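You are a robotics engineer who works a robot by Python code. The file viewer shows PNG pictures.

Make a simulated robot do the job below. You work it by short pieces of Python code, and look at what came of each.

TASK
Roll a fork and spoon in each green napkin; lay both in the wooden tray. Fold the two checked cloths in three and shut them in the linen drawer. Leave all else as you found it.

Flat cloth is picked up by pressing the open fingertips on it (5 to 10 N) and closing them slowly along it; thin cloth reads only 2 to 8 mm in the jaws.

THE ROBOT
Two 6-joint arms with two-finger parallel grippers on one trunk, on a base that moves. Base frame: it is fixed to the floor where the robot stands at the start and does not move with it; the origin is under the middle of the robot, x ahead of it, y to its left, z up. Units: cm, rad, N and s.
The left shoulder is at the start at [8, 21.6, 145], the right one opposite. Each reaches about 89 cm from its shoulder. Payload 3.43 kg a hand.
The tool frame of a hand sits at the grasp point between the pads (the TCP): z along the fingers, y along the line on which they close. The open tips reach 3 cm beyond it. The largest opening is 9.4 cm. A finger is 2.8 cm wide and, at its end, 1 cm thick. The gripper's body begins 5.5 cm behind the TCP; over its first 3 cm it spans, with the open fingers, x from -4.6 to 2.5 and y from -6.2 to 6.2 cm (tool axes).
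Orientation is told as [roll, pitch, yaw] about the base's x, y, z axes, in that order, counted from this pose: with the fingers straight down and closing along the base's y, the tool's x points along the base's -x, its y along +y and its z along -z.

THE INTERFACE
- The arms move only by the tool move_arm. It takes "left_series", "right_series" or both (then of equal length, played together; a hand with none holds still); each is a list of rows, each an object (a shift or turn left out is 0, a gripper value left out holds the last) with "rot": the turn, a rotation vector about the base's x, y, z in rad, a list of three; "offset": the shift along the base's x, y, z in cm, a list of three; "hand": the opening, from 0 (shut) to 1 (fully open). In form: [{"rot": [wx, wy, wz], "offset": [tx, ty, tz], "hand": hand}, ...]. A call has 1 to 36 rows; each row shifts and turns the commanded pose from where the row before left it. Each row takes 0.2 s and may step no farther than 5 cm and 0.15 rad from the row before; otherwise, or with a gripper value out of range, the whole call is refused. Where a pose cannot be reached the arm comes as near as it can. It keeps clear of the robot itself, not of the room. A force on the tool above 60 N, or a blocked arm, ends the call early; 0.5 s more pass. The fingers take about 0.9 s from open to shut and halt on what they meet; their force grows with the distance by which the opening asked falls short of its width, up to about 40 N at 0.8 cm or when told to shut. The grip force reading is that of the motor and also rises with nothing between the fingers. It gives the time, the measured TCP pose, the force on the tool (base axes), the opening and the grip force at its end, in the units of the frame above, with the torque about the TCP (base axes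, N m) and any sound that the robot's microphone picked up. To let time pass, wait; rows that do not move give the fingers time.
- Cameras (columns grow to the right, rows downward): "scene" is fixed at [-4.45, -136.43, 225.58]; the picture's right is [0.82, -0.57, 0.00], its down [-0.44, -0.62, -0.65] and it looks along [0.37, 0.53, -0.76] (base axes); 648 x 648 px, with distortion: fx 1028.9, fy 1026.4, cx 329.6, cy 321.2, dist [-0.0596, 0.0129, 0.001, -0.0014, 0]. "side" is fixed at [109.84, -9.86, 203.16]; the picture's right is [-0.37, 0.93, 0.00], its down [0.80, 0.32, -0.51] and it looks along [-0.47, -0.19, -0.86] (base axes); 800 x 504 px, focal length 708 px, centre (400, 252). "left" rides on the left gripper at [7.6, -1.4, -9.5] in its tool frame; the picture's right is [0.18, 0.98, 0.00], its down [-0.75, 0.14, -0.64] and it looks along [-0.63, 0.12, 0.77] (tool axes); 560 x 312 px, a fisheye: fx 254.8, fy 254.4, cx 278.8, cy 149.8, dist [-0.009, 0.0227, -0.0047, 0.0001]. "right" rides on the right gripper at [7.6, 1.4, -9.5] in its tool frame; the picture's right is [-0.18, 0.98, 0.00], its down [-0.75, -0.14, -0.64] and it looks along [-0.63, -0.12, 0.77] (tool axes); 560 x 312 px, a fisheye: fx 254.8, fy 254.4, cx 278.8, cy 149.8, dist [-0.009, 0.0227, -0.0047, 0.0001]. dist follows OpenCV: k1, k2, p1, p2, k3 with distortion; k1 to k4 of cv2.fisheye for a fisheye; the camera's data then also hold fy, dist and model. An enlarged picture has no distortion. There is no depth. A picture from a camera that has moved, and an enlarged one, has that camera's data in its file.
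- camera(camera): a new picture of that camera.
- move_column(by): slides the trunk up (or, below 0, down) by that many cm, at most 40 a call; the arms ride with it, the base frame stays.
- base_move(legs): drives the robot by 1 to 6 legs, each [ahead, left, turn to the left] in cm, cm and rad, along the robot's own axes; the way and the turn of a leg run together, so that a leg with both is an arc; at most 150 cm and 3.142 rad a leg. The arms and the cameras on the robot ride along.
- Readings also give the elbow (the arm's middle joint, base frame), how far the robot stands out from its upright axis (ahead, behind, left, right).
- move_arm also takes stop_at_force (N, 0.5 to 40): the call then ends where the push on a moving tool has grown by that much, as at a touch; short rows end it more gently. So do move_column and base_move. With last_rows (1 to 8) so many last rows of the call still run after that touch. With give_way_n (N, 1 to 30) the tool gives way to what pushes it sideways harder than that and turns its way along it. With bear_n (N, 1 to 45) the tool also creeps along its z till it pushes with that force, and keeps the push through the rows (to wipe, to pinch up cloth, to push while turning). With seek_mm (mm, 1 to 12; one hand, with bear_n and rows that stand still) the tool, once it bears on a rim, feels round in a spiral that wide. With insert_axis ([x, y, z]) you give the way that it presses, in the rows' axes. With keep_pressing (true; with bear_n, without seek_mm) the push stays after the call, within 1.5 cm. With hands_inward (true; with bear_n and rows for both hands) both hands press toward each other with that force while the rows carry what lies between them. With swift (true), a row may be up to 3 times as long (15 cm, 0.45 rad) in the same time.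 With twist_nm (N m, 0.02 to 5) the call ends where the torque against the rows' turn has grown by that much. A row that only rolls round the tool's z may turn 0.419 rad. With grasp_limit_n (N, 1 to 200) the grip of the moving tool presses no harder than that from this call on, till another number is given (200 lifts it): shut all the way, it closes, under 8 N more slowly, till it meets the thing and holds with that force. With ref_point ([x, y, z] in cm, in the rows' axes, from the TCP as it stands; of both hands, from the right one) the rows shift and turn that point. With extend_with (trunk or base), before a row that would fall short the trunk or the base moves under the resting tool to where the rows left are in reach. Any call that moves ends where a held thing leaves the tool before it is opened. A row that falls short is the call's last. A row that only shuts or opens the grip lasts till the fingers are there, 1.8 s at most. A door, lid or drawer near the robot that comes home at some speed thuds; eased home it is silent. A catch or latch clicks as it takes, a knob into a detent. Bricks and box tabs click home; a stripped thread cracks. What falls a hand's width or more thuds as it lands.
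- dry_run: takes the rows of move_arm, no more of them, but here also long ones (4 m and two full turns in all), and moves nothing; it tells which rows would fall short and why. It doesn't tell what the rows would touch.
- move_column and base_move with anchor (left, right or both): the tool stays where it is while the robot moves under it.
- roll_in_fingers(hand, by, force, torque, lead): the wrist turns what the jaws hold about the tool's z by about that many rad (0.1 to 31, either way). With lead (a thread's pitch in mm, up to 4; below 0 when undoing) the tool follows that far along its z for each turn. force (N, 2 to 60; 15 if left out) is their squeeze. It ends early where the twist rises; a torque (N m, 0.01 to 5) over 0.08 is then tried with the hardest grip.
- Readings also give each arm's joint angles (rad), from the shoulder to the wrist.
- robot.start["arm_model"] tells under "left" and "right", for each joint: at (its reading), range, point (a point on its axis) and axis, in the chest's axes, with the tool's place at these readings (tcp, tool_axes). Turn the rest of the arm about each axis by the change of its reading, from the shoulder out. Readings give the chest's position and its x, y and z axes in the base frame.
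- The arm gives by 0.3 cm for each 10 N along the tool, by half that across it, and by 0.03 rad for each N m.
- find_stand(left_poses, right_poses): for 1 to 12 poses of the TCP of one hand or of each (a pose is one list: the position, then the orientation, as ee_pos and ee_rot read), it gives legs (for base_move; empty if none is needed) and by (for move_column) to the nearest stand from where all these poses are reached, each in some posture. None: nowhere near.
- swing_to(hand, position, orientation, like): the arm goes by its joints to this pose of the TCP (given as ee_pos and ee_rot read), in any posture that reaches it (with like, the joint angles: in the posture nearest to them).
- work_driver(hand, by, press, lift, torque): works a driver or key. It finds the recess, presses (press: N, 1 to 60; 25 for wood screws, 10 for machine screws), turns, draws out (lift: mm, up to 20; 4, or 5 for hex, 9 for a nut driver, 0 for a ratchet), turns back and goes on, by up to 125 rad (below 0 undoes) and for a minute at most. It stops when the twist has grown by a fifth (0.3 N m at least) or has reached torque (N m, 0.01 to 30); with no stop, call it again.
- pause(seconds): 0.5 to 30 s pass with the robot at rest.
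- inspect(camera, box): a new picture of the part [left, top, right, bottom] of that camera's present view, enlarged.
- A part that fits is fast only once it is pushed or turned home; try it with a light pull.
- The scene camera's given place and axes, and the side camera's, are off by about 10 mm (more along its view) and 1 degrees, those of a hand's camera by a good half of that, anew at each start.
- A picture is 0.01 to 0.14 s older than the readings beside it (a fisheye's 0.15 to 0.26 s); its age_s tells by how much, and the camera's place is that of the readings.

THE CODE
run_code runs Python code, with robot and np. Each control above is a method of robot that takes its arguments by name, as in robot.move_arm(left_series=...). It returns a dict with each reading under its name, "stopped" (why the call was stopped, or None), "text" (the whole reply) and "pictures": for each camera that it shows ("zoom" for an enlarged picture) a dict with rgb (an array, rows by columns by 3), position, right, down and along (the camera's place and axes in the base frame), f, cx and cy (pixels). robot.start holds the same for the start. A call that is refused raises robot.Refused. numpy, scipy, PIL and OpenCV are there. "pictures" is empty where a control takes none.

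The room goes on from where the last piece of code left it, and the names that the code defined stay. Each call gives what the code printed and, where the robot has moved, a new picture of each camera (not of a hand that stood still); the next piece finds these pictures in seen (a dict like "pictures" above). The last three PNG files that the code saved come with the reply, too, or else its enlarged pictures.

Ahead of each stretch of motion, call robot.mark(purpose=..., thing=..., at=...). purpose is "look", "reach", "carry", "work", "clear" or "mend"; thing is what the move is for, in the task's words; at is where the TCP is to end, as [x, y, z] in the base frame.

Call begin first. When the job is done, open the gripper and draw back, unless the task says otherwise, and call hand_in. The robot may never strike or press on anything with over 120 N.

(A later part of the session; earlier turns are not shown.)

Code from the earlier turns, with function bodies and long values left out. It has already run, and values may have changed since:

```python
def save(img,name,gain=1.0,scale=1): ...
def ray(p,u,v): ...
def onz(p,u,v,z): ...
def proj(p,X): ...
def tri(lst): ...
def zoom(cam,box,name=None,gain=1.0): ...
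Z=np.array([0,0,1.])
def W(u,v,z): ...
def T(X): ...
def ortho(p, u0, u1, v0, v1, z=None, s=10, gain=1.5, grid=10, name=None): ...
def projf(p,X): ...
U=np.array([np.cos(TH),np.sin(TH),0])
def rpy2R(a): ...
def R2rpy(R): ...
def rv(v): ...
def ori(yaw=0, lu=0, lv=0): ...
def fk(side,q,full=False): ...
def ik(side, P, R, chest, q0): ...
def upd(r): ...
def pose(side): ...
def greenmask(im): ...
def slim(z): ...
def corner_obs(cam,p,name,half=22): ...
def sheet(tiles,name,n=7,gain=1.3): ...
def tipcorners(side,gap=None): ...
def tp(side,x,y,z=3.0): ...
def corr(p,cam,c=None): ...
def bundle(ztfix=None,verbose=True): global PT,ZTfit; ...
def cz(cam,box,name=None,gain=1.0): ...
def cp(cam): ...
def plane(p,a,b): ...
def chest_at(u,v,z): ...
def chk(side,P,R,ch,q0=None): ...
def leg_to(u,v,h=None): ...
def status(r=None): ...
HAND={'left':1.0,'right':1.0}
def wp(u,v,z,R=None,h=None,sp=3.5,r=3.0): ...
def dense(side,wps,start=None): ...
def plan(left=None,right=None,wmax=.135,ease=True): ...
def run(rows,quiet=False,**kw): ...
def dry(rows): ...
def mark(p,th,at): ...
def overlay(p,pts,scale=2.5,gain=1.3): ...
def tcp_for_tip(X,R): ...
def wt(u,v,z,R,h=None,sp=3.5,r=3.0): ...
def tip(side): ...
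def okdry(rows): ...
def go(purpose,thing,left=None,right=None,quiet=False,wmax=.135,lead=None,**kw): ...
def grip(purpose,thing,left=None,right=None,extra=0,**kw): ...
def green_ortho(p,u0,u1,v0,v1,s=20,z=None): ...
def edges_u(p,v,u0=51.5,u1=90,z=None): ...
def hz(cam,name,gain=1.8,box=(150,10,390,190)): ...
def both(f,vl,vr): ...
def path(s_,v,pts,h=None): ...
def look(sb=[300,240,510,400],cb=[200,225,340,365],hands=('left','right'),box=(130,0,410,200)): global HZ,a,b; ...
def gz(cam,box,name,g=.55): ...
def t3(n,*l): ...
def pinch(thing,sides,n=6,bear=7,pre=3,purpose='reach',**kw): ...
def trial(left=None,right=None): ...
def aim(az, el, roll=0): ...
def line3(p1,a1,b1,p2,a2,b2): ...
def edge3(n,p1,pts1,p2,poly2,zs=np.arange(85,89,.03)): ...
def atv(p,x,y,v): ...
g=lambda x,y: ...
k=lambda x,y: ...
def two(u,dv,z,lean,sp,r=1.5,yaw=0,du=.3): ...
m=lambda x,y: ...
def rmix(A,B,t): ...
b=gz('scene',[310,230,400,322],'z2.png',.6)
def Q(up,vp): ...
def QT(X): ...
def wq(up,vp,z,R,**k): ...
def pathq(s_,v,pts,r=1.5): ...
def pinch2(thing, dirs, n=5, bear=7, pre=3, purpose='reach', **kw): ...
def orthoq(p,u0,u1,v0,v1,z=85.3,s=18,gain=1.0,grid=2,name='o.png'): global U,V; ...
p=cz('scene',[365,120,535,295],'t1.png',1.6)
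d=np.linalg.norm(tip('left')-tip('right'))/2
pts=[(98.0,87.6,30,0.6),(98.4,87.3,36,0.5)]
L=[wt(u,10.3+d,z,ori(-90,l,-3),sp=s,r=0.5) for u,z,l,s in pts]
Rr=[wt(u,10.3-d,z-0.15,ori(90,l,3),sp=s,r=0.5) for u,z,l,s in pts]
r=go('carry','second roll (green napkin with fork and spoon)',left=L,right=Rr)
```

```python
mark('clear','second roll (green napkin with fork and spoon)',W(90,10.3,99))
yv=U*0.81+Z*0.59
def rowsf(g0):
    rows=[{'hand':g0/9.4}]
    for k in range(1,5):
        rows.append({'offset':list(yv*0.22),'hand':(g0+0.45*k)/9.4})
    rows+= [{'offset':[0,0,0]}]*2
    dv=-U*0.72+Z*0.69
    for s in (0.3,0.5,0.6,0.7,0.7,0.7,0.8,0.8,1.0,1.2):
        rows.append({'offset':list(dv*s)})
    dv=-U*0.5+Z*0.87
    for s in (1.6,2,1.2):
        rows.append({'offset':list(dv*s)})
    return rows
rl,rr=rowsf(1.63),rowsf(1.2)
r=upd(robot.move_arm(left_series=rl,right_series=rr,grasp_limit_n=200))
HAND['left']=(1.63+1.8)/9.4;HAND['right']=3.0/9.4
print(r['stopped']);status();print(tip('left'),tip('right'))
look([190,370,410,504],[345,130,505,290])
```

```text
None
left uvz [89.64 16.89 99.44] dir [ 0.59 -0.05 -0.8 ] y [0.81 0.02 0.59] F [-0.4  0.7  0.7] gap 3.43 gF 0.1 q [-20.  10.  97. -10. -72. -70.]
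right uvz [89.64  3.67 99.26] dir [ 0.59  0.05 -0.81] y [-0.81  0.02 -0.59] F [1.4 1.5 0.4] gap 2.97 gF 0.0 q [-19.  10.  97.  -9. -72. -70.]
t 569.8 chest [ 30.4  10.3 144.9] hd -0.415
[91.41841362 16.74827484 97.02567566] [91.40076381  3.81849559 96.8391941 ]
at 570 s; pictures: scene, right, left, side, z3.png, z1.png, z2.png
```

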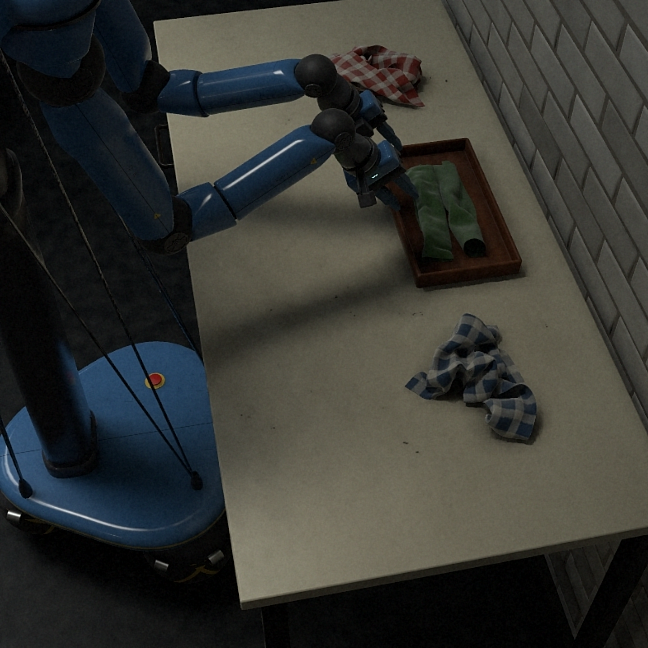

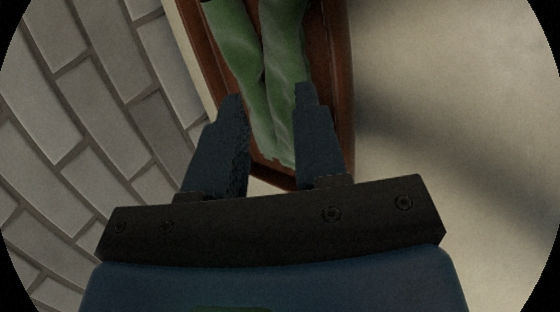

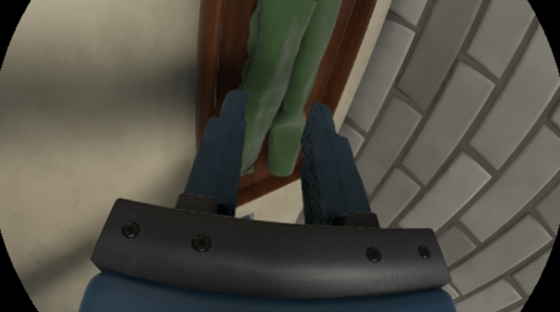

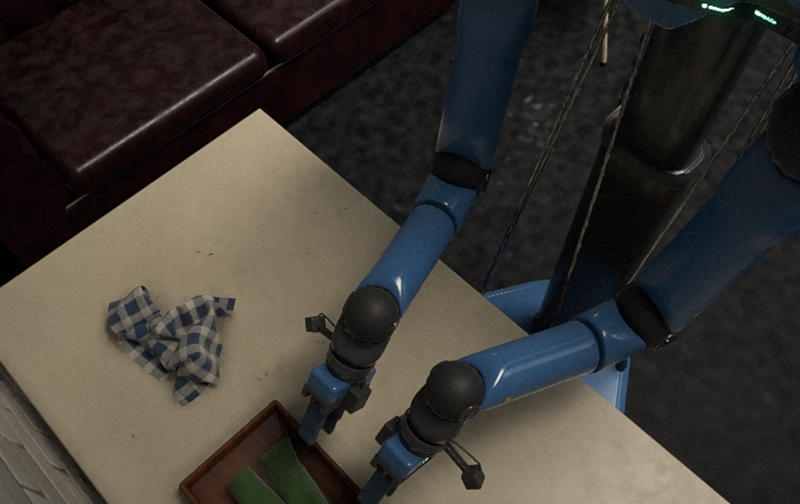

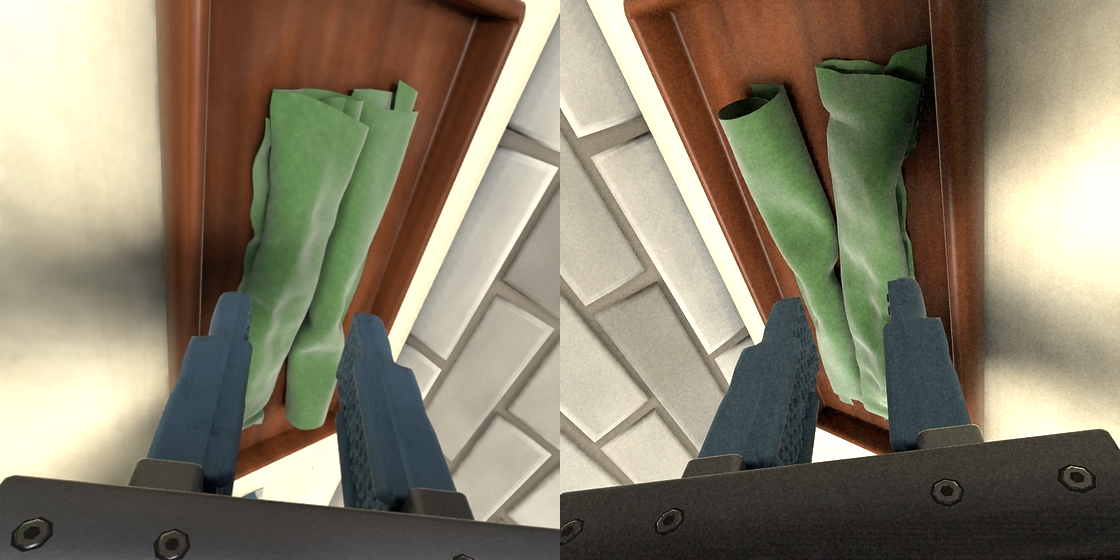

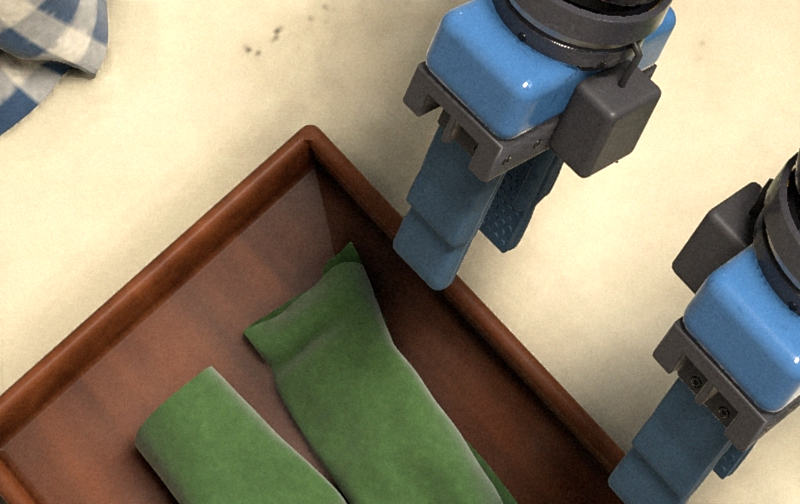

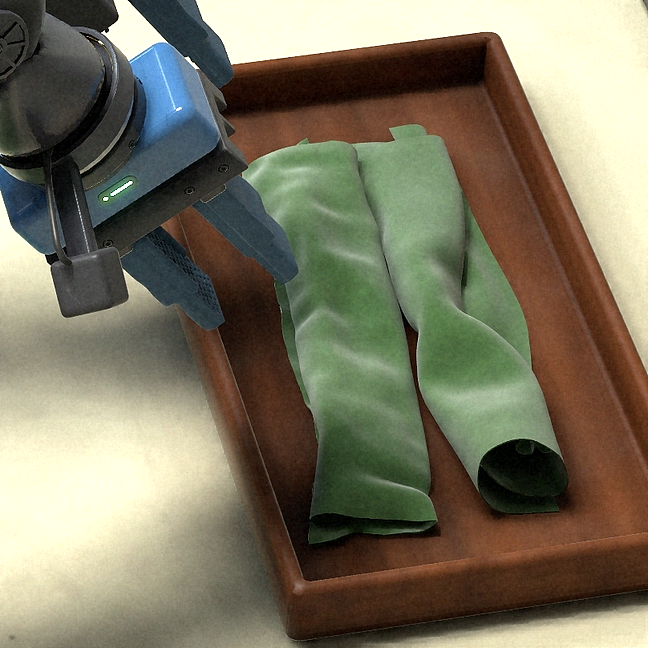

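```python
a=cz('side',[70,275,280,415],'z1.png',2.0)
b=cz('scene',[395,300,550,455],'z2.png',2.2)
o=ortho(a,80,110,-46,-12,z=86,s=22,gain=2.0,grid=2,name='o1.png')
```

```text
at 570 s; pictures: z1.png, z2.png, o1.png
```

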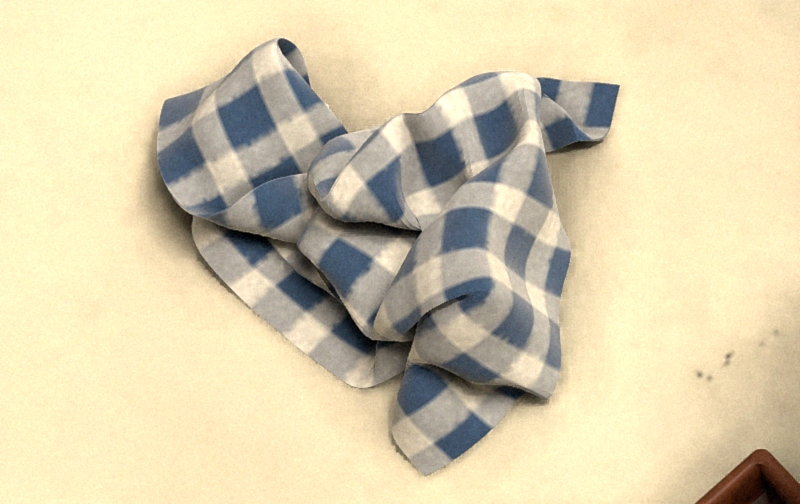

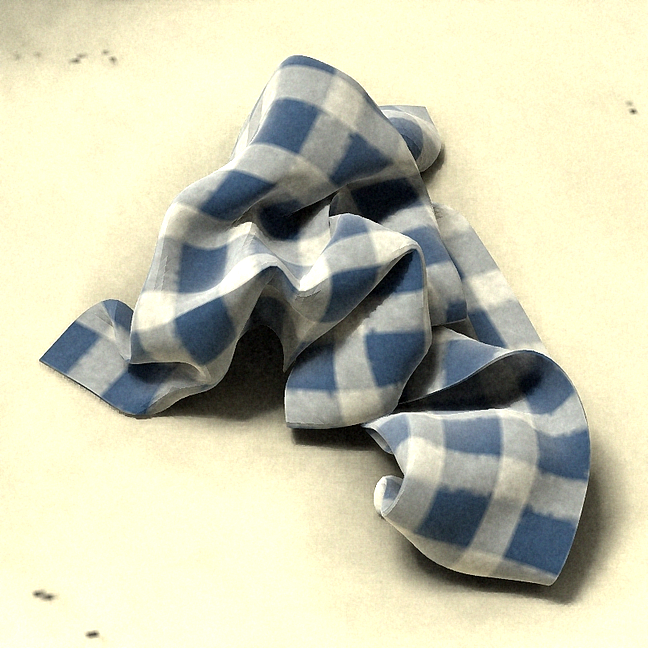

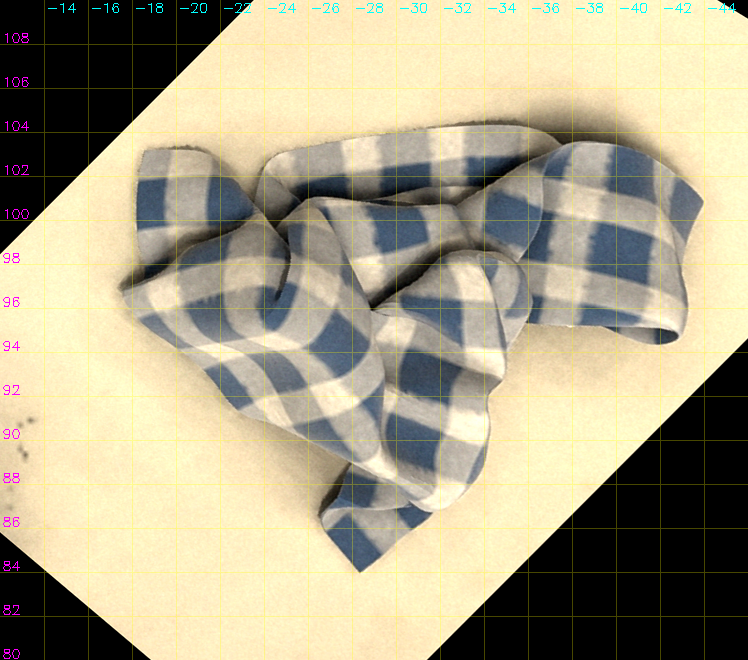

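```python
a=cz('side',[185,280,255,324],'z1.png',2.0)
b=cz('scene',[398,355,453,410],'z2.png',2.2)
```

```text
at 570 s; pictures: z1.png, z2.png
```

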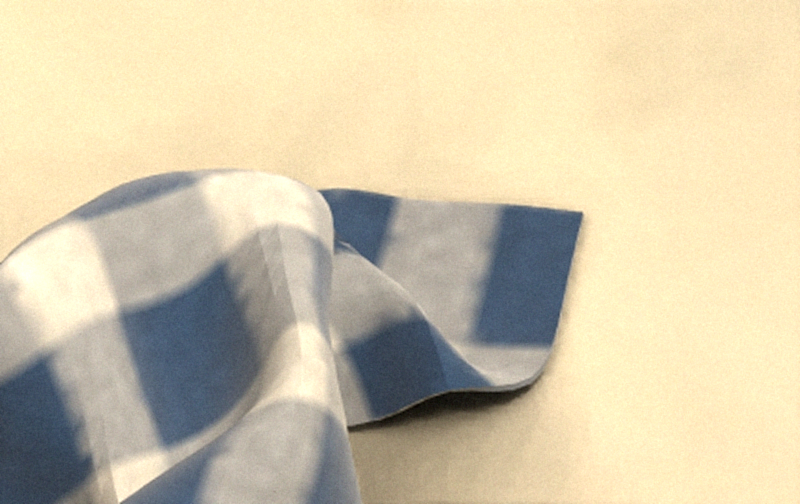

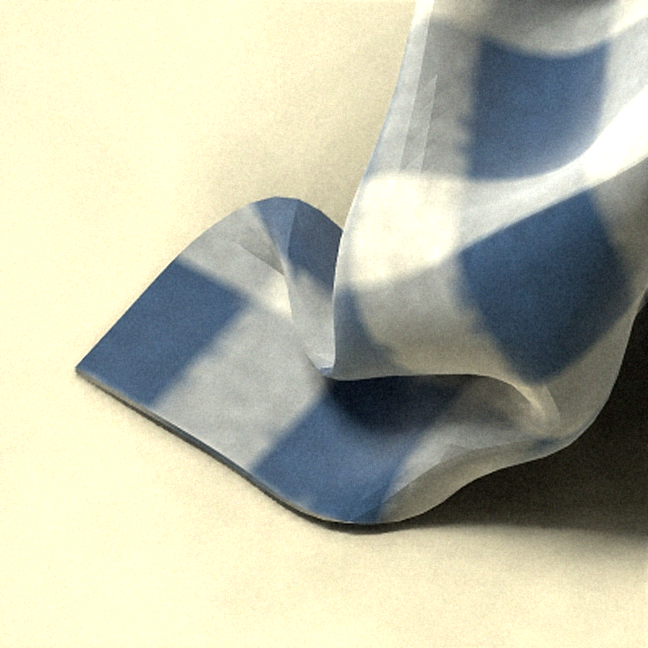

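```python
t3('corner',(a,582,212),(b,77,370))
t3('e1 blue end',(a,553,347),(b,180,257))
t3('e2 blue end',(a,503,206),(b,150,405))
t3('e2 blue2',(a,398,197),(b,252,472))
t3('inner',(a,474,343),(b,250,298))
t3('arch',(a,497,388),(b,255,200))
t3('arch2',(a,447,390),(b,297,200))
t3('white top',(a,205,178),(b,463,255))
t3('white top2',(a,258,228),(b,460,180))
t3('white top3',(a,333,240),(b,360,180))
```

```text
corner [ 83.8 -28.9  85. ] [0.0, 0.0]
e1 blue end [ 85.7 -27.3  85.1] [0.04, 0.04]
e2 blue end [ 84.6 -29.8  85.2] [0.0, 0.0]
e2 blue2 [ 85.8 -31.2  85.1] [0.03, 0.03]
inner [ 86.5 -28.2  85.1] [0.02, 0.02]
arch [ 86.8 -27.   85.8] [0.03, 0.03]
arch2 [ 87.4 -27.3  86.1] [0.03, 0.03]
white top [ 88.4 -31.1  89.5] [0.1, 0.1]
white top2 [ 88.6 -29.8  89.6] [0.27, 0.27]
white top3 [ 87.6 -29.1  88.9] [0.05, 0.05]
at 570 s; pictures: none, as the robot has not moved
```

```python
import dis
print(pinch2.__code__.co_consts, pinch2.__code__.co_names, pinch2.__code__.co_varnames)
for side,u,v,z,R in (('right',85.4,-28.9,85.4,ori(90,0,0)),('right',84,-24,124,ori(100,72)),('right',84,-24,134,ori(100,80)),('right',84,-24,142,ori(100,85))):
    P=W(u,v,z)-3*R[:,2]
    print(side,z,chk(side,P,R,chest_at(29.5,-14,145)))
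```

```text
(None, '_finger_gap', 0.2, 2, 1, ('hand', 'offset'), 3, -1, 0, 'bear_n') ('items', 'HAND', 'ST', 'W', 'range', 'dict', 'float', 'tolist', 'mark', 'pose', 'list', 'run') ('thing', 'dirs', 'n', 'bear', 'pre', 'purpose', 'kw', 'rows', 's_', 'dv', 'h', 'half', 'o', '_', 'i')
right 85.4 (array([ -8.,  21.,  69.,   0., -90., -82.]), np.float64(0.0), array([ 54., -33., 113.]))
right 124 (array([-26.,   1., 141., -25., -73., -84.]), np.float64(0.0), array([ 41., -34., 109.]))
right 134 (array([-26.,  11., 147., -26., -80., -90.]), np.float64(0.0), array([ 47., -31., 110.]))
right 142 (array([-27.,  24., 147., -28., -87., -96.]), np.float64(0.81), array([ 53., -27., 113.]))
at 570 s; pictures: none, as the robot has not moved
```

```python
BL='blue checked cloth'
mark('reach',BL,W(85.4,-28.9,88.5))
r=upd(robot.base_move(legs=[leg_to(29.5,-14)]))
print(r['stopped']); status()
r=go('reach',BL,right=[wt(84.5,-27.5,93,ori(90,10),h=0.21,sp=3.0),wt(83.2,-28.9,87.0,ori(90,0),h=0.21,sp=2.0)])
print(tip('right'))
look([160,265,290,347],[385,340,475,430],hands=('right',))
```

```text
None
left uvz [88.56 -7.87 99.46] dir [ 0.59 -0.05 -0.8 ] y [0.81 0.01 0.59] F [0.3 0.5 1.1] gap 3.43 gF 0.0 q [-20.  10.  97. -10. -72. -70.]
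right uvz [ 88.46 -21.06  99.23] dir [ 0.59  0.05 -0.81] y [-0.81  0.03 -0.59] F [2.5 2.2 2.1] gap 2.97 gF 0.0 q [-19.  10.  97.  -9. -72. -70.]
t 572.3 chest [ 29.2 -14.2 144.9] hd -0.421
left uvz [88.59 -7.71 99.43] dir [ 0.59 -0.05 -0.8 ] y [0.81 0.01 0.59] F [0.6 0.1 0.5] gap 3.43 gF 0.0 q [-20.  10.  97. -10. -72. -70.]
right uvz [ 83.23 -28.77  90.04] dir [ 0. -0. -1.] y [-1.  0. -0.] F [0.  0.  1.1] gap 2.07 gF 0.1 q [ -9.  18.  77.  -0. -95. -81.]
t 574.3 chest [ 29.3 -14.  144.9] hd -0.421
  | right joints allow a turn about the tool's z of: [4.363, -1.571]
[ 83.24006232 -28.77970021  87.0400195 ]
at 574 s; pictures: scene, right, left, side, z3.png, z1.png, z2.png
```

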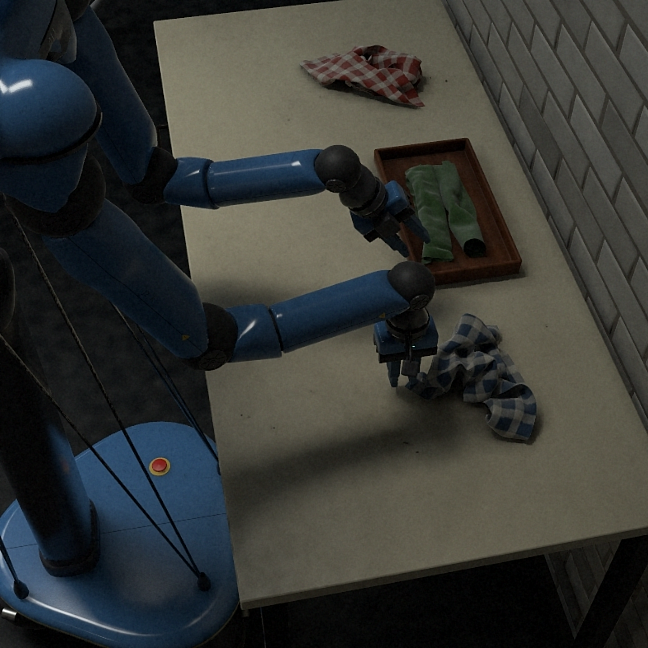

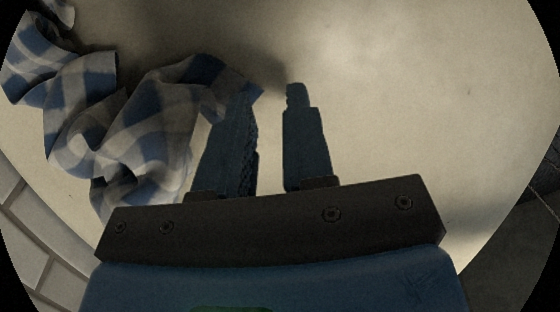

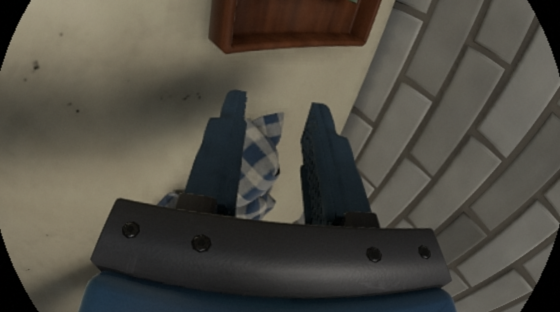

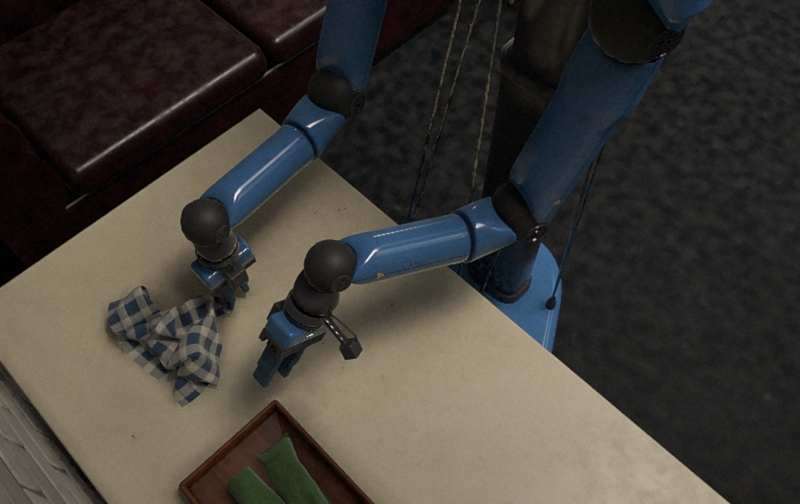

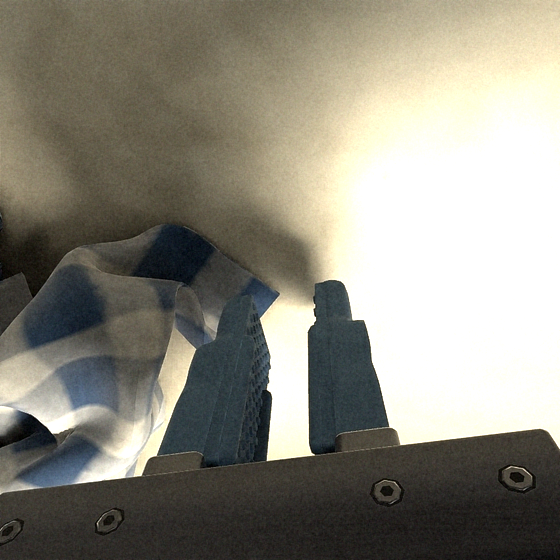

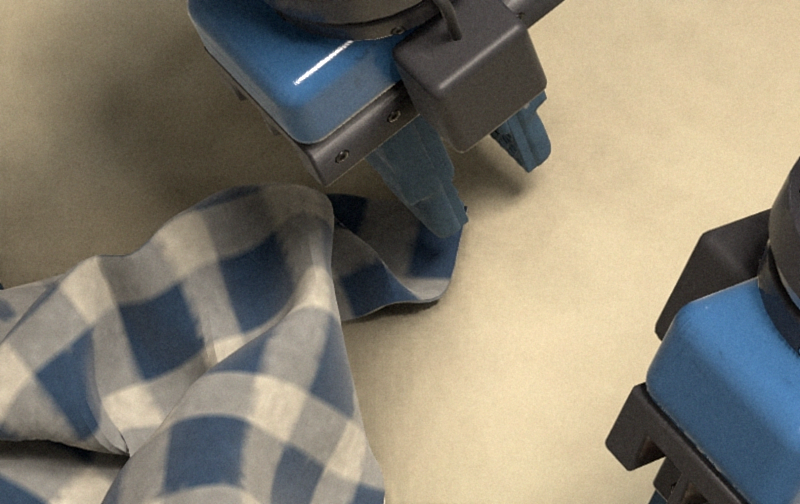

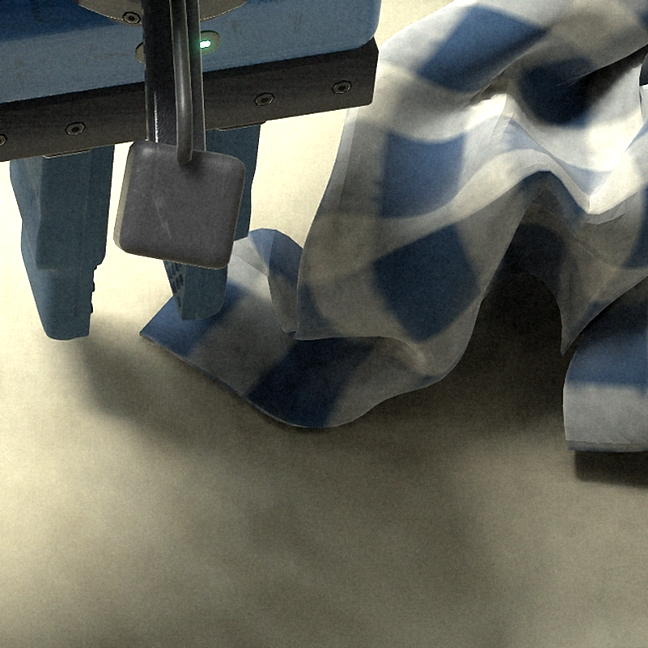

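```python
print(onz(HZ['right'],279,294,85.1), t3('corner',(HZ['right'],279,294),(b,138,334)))
r=go('reach',BL,right=[wt(84.2,-29.0,85.7,ori(90,0),h=0.21,sp=1.0,r=0.5),wt(85.55,-29.0,85.45,ori(90,0),h=0.21,sp=0.7)],quiet=True)
print(tip('right'))
r=pinch2(BL,{'right':np.array([1.0,0,0])},grasp_limit_n=15)
status()
look([160,265,290,347],[385,340,475,430],hands=('right',))
```

```text
corner [ 83.6 -29.5  85.9] [0.04, 0.04]
[ 64.95016715 -60.32603511  85.1       ] [ 83.56474314 -29.48362039  85.85848243]
[ 85.52290457 -28.98446137  85.370051  ]
left uvz [88.52 -7.69 99.48] dir [ 0.59 -0.05 -0.8 ] y [0.81 0.01 0.59] F [0.5 0.2 0.9] gap 3.43 gF 0.0 q [-20.  10.  97. -10. -72. -70.]
right uvz [ 86.52 -28.98  88.17] dir [ 0.  0. -1.] y [-1.  0. -0.] F [ 1.3 -1.1  7. ] gap 0.0 gF 8.1 q [ -8.  24.  64.   0. -88. -83.]
t 578.0 chest [ 29.2 -13.9 145. ] hd -0.421
  | left_mean force: [0.54, -0.01, 0.84]
  | right_mean force: [1.27, -1.44, 7.13]
  | right joints allow a turn about the tool's z of: [4.363, -1.571]
left uvz [88.52 -7.69 99.48] dir [ 0.59 -0.05 -0.8 ] y [0.81 0.01 0.59] F [0.5 0.2 0.9] gap 3.43 gF 0.0 q [-20.  10.  97. -10. -72. -70.]
right uvz [ 86.52 -28.98  88.17] dir [ 0.  0. -1.] y [-1.  0. -0.] F [ 1.3 -1.1  7. ] gap 0.0 gF 8.1 q [ -8.  24.  64.   0. -88. -83.]
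t 578.0 chest [ 29.2 -13.9 145. ] hd -0.421
at 578 s; pictures: scene, right, side, z3.png, z1.png, z2.png
```

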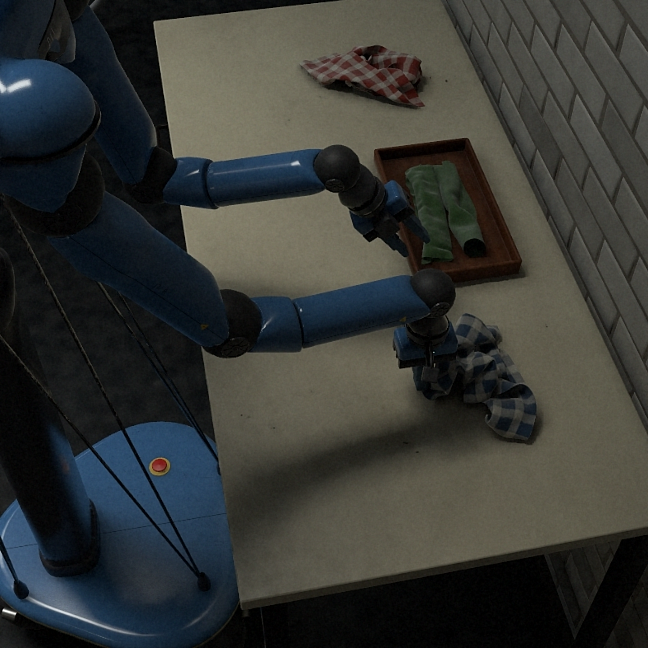

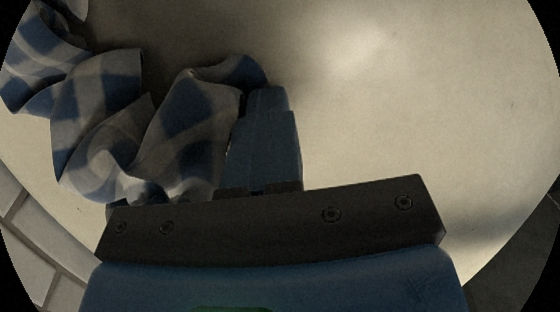

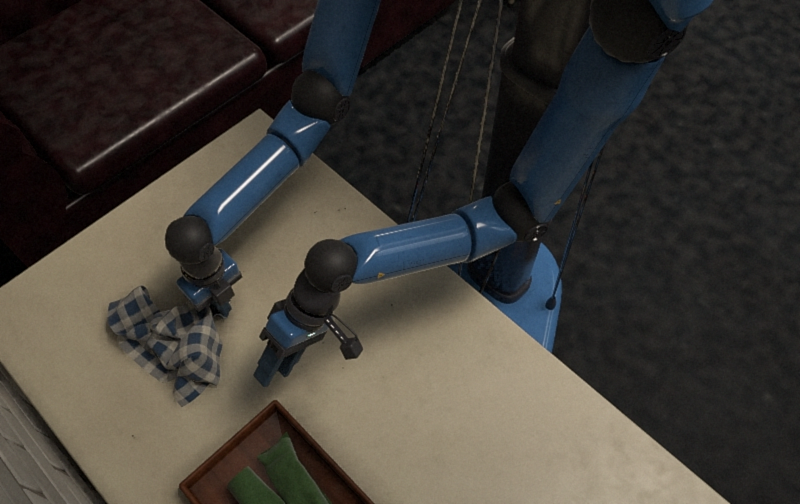

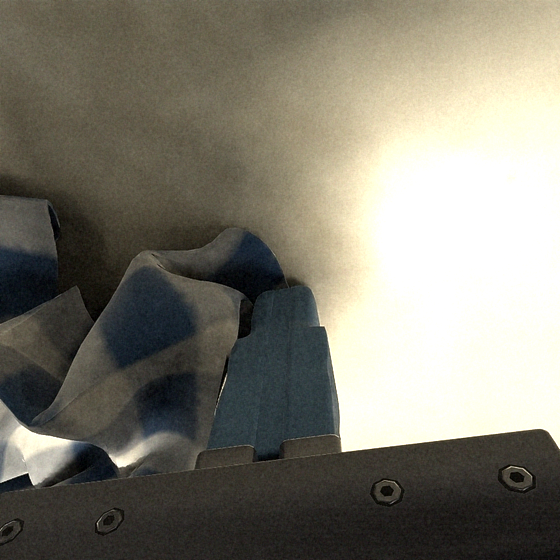

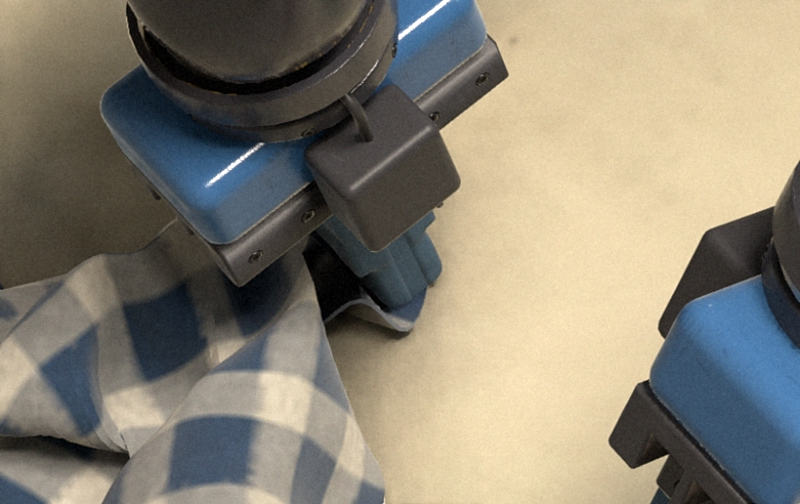

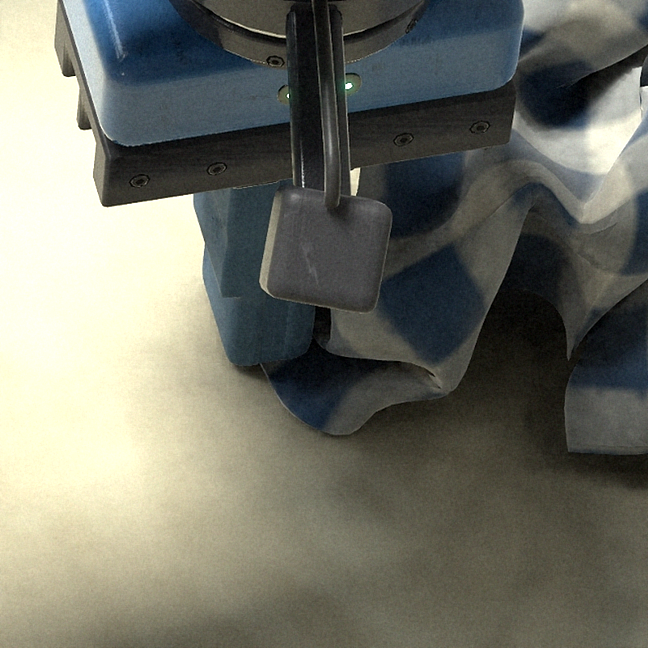

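```python
r=go('work',BL,right=[wt(85.0,-29.0,88.5,ori(90,0),sp=1.2)])
look([160,265,290,347],[385,340,475,430],hands=('right',))
```

```text
left uvz [88.55 -7.7  99.46] dir [ 0.59 -0.05 -0.8 ] y [0.81 0.01 0.59] F [0.5 0.1 1.3] gap 3.43 gF 0.0 q [-20.  10.  97. -10. -72. -70.]
right uvz [ 84.9  -29.1   91.22] dir [-0.01  0.   -1.  ] y [-1.    0.    0.01] F [ 2.1 -0.4  0.9] gap 0.0 gF 8.5 q [ -8.  21.  74.   0. -96. -82.]
t 579.5 chest [ 29.2 -14.  144.9] hd -0.421
  | right joints allow a turn about the tool's z of: [4.363, -1.571]
at 579 s; pictures: scene, right, side, z3.png, z1.png, z2.png
```

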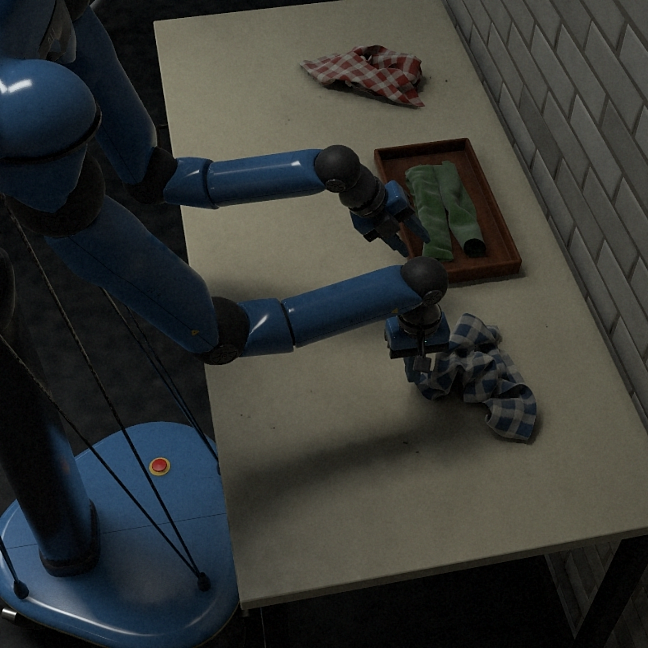

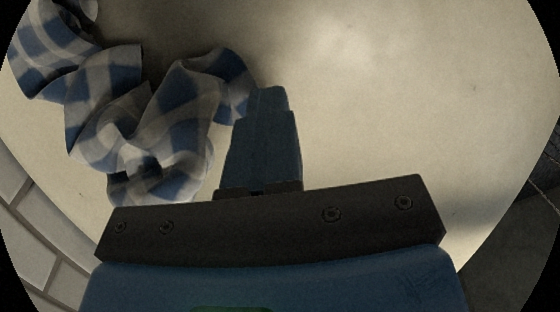

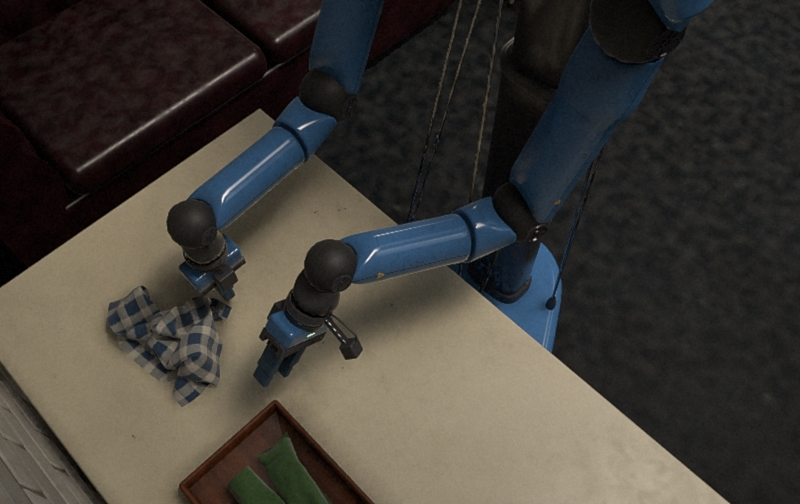

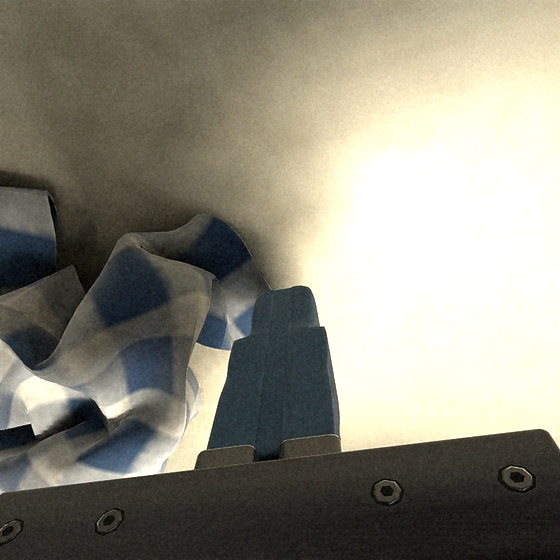

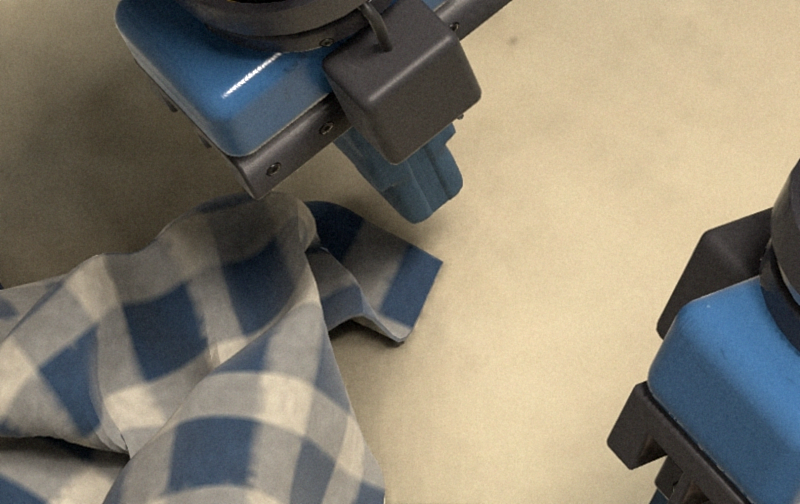

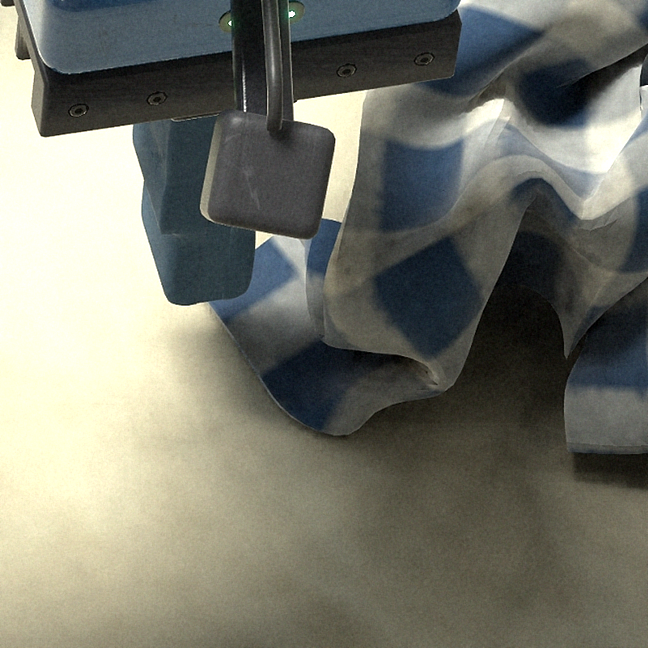

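```python
h=HZ['right']
print(T(onz(a,443,263,85.1)),T(onz(a,404,342,85.5)),T(onz(a,350,210,85.1)))
t3('e1 blue end',(a,412,330),(b,272,240))
t3('e2 blue2 start',(a,364,222),(b,262,378),(h,247,256))
t3('e2 blue1 end',(a,412,246),(b,226,322))
o=ortho(a,80,94,-36,-22,z=85.2,s=40,gain=2.0,grid=1,name='o1.png')
a2=cz('side',[90,275,180,345],'z4.png',2.0)
b2=cz('scene',[475,385,545,455],'z5.png',2.2)
```

```text
[ 85.48892729 -27.85061236  85.1       ] [ 87.96630985 -26.3992838   85.5       ] [ 86.37060371 -31.22889779  85.1       ]
e1 blue end [ 87.5 -26.8  85. ] [0.02, 0.02]
e2 blue2 start [ 86.3 -30.7  85. ] [0.05, 0.06, 0.11]
e2 blue1 end [ 85.8 -29.   85.1] [0.02, 0.02]
at 579 s; pictures: o1.png, z4.png, z5.png
```

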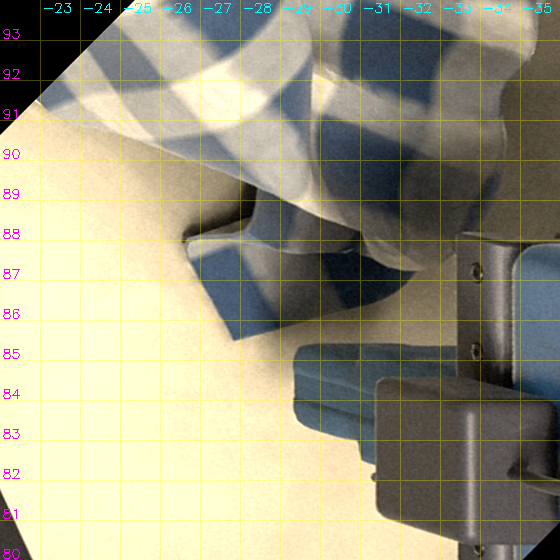

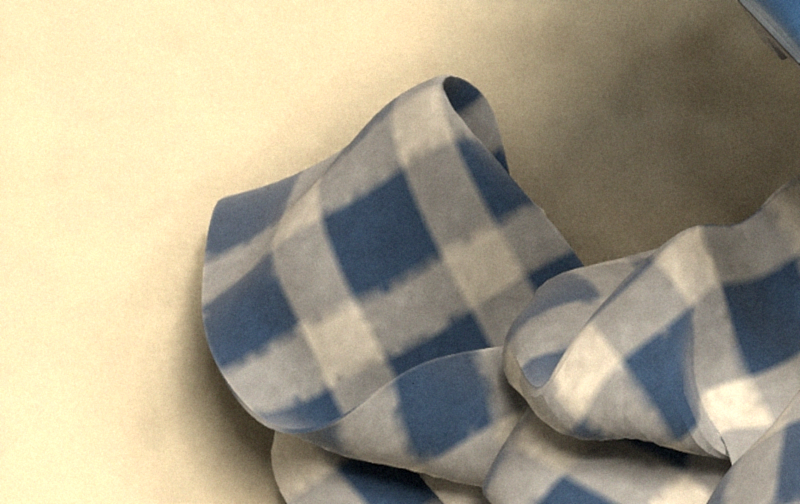

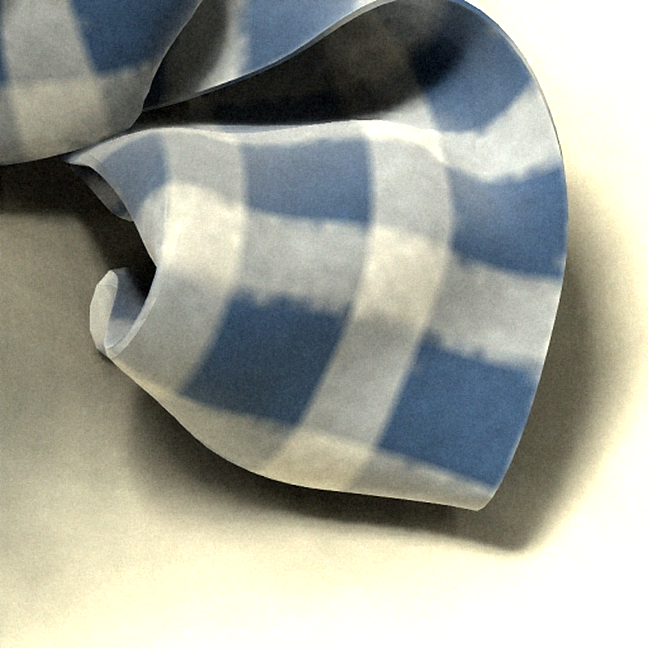

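```python
t3('vertex',(h,213,275),(b,325,345))
t3('vertex2',(h,133,236),(b,440,390))
t3('white',(h,207,325),(b,333,243))
for yw in (15,):
    R=ori(yw,0); P=W(86.1,-29.6,88.4)
    print(chk('right',P,R,chest_at(29.3,-14,145)))
```

```text
vertex [ 87.8 -30.5  85.8] [0.03, 0.03]
vertex2 [ 89.9 -32.8  86.5] [0.03, 0.03]
white [ 87.9 -29.9  88.7] [0.11, 0.11]
(array([ -7.,  23.,  66.,   0., -89.,  -8.]), np.float64(0.0), array([ 55., -33., 113.]))
at 579 s; pictures: none, as the robot has not moved
```

```python
r=go('mend',BL,right=[wt(85.0,-29.3,88.3,ori(25,0),h=0.22,sp=1.5,r=0.5),wt(85.9,-29.3,87.0,ori(8,0),h=0.22,sp=1.0,r=0.5),wt(86.05,-29.3,85.55,ori(8,0),h=0.22,sp=0.7)],quiet=True)
print(tip('right'))
look([160,265,290,347],[385,340,475,430],hands=('right',))
```

```text
[ 86.06851555 -29.30659364  85.55      ]
at 583 s; pictures: scene, right, side, z3.png, z1.png, z2.png
```

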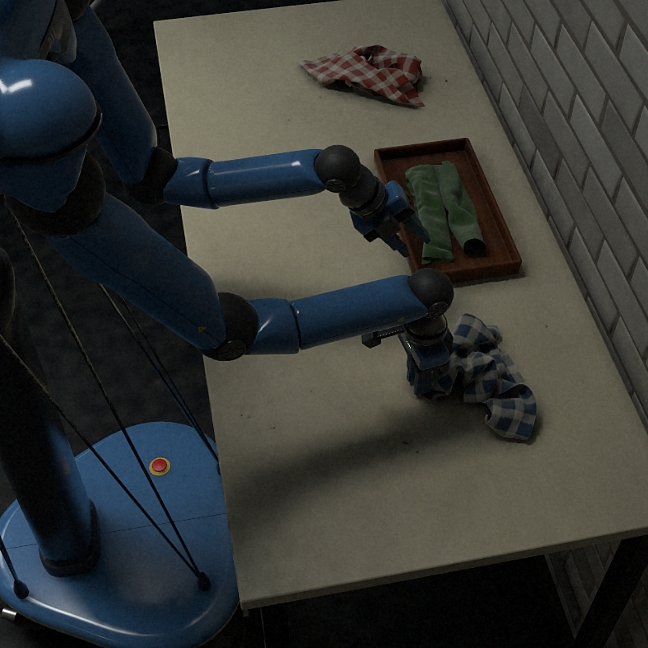

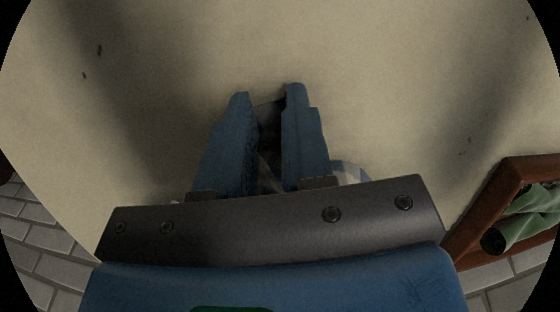

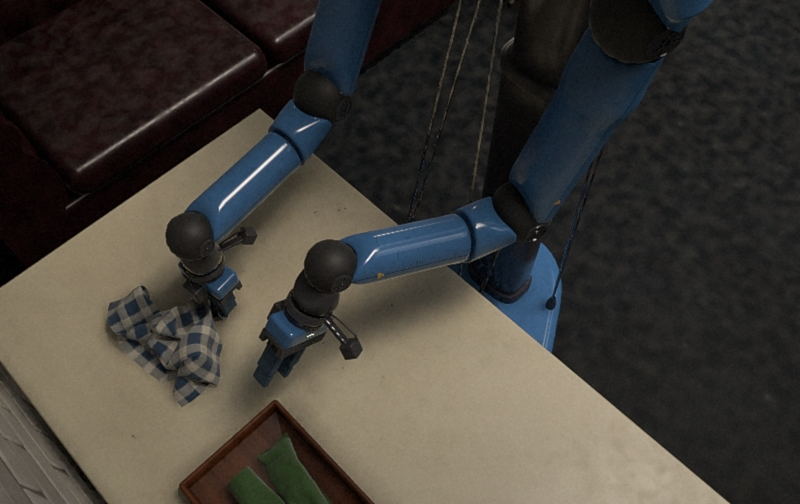

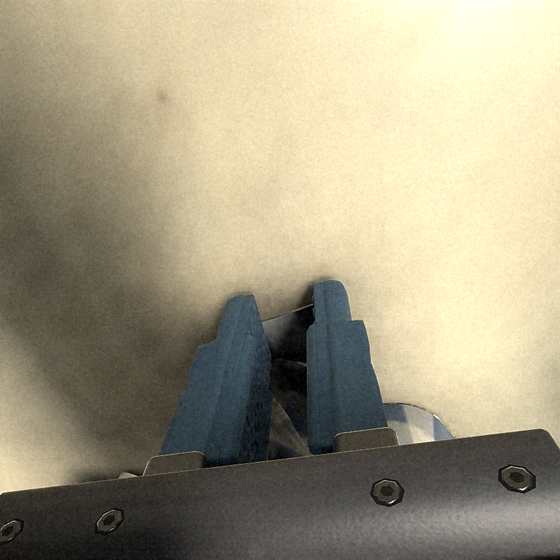

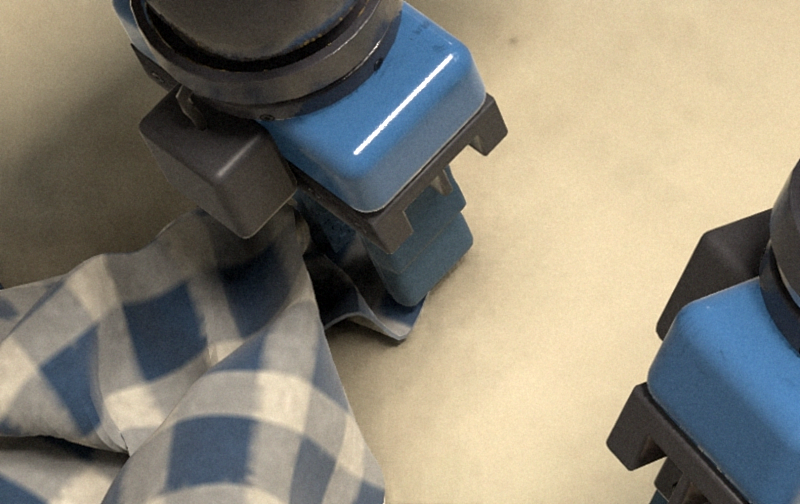

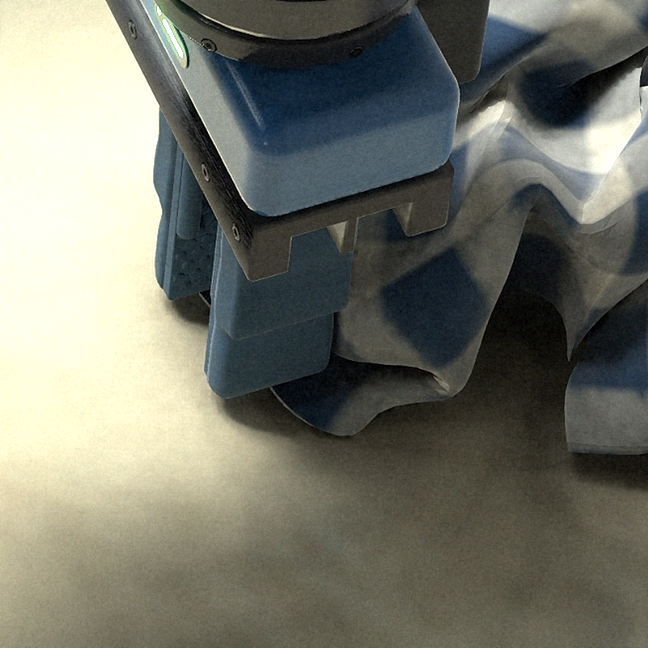

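```python
r=pinch(BL,['right'],n=4,bear=7,pre=4,grasp_limit_n=20)
look([160,265,290,347],[385,340,475,430],hands=('right',))
```

```text
left uvz [88.51 -7.68 99.48] dir [ 0.59 -0.05 -0.8 ] y [0.81 0.01 0.59] F [0.7 0.4 1.4] gap 3.43 gF 0.0 q [-20.  10.  97. -10. -72. -70.]
right uvz [ 86.12 -29.26  88.17] dir [ 0.01 -0.   -1.  ] y [-0.15  0.99 -0.  ] F [0.8 0.  6.6] gap 0.0 gF 31.1 q [ -8.  23.  65.   0. -88.  -1.]
t 587.8 chest [ 29.2 -13.9 145. ] hd -0.421
  | left_mean force: [0.67, -0.07, 1.29]
  | right_mean force: [1.28, -0.42, 5.96]
  | right joints allow a turn about the tool's z of: [2.967, -2.967]
at 588 s; pictures: scene, right, side, z3.png, z1.png, z2.png
```

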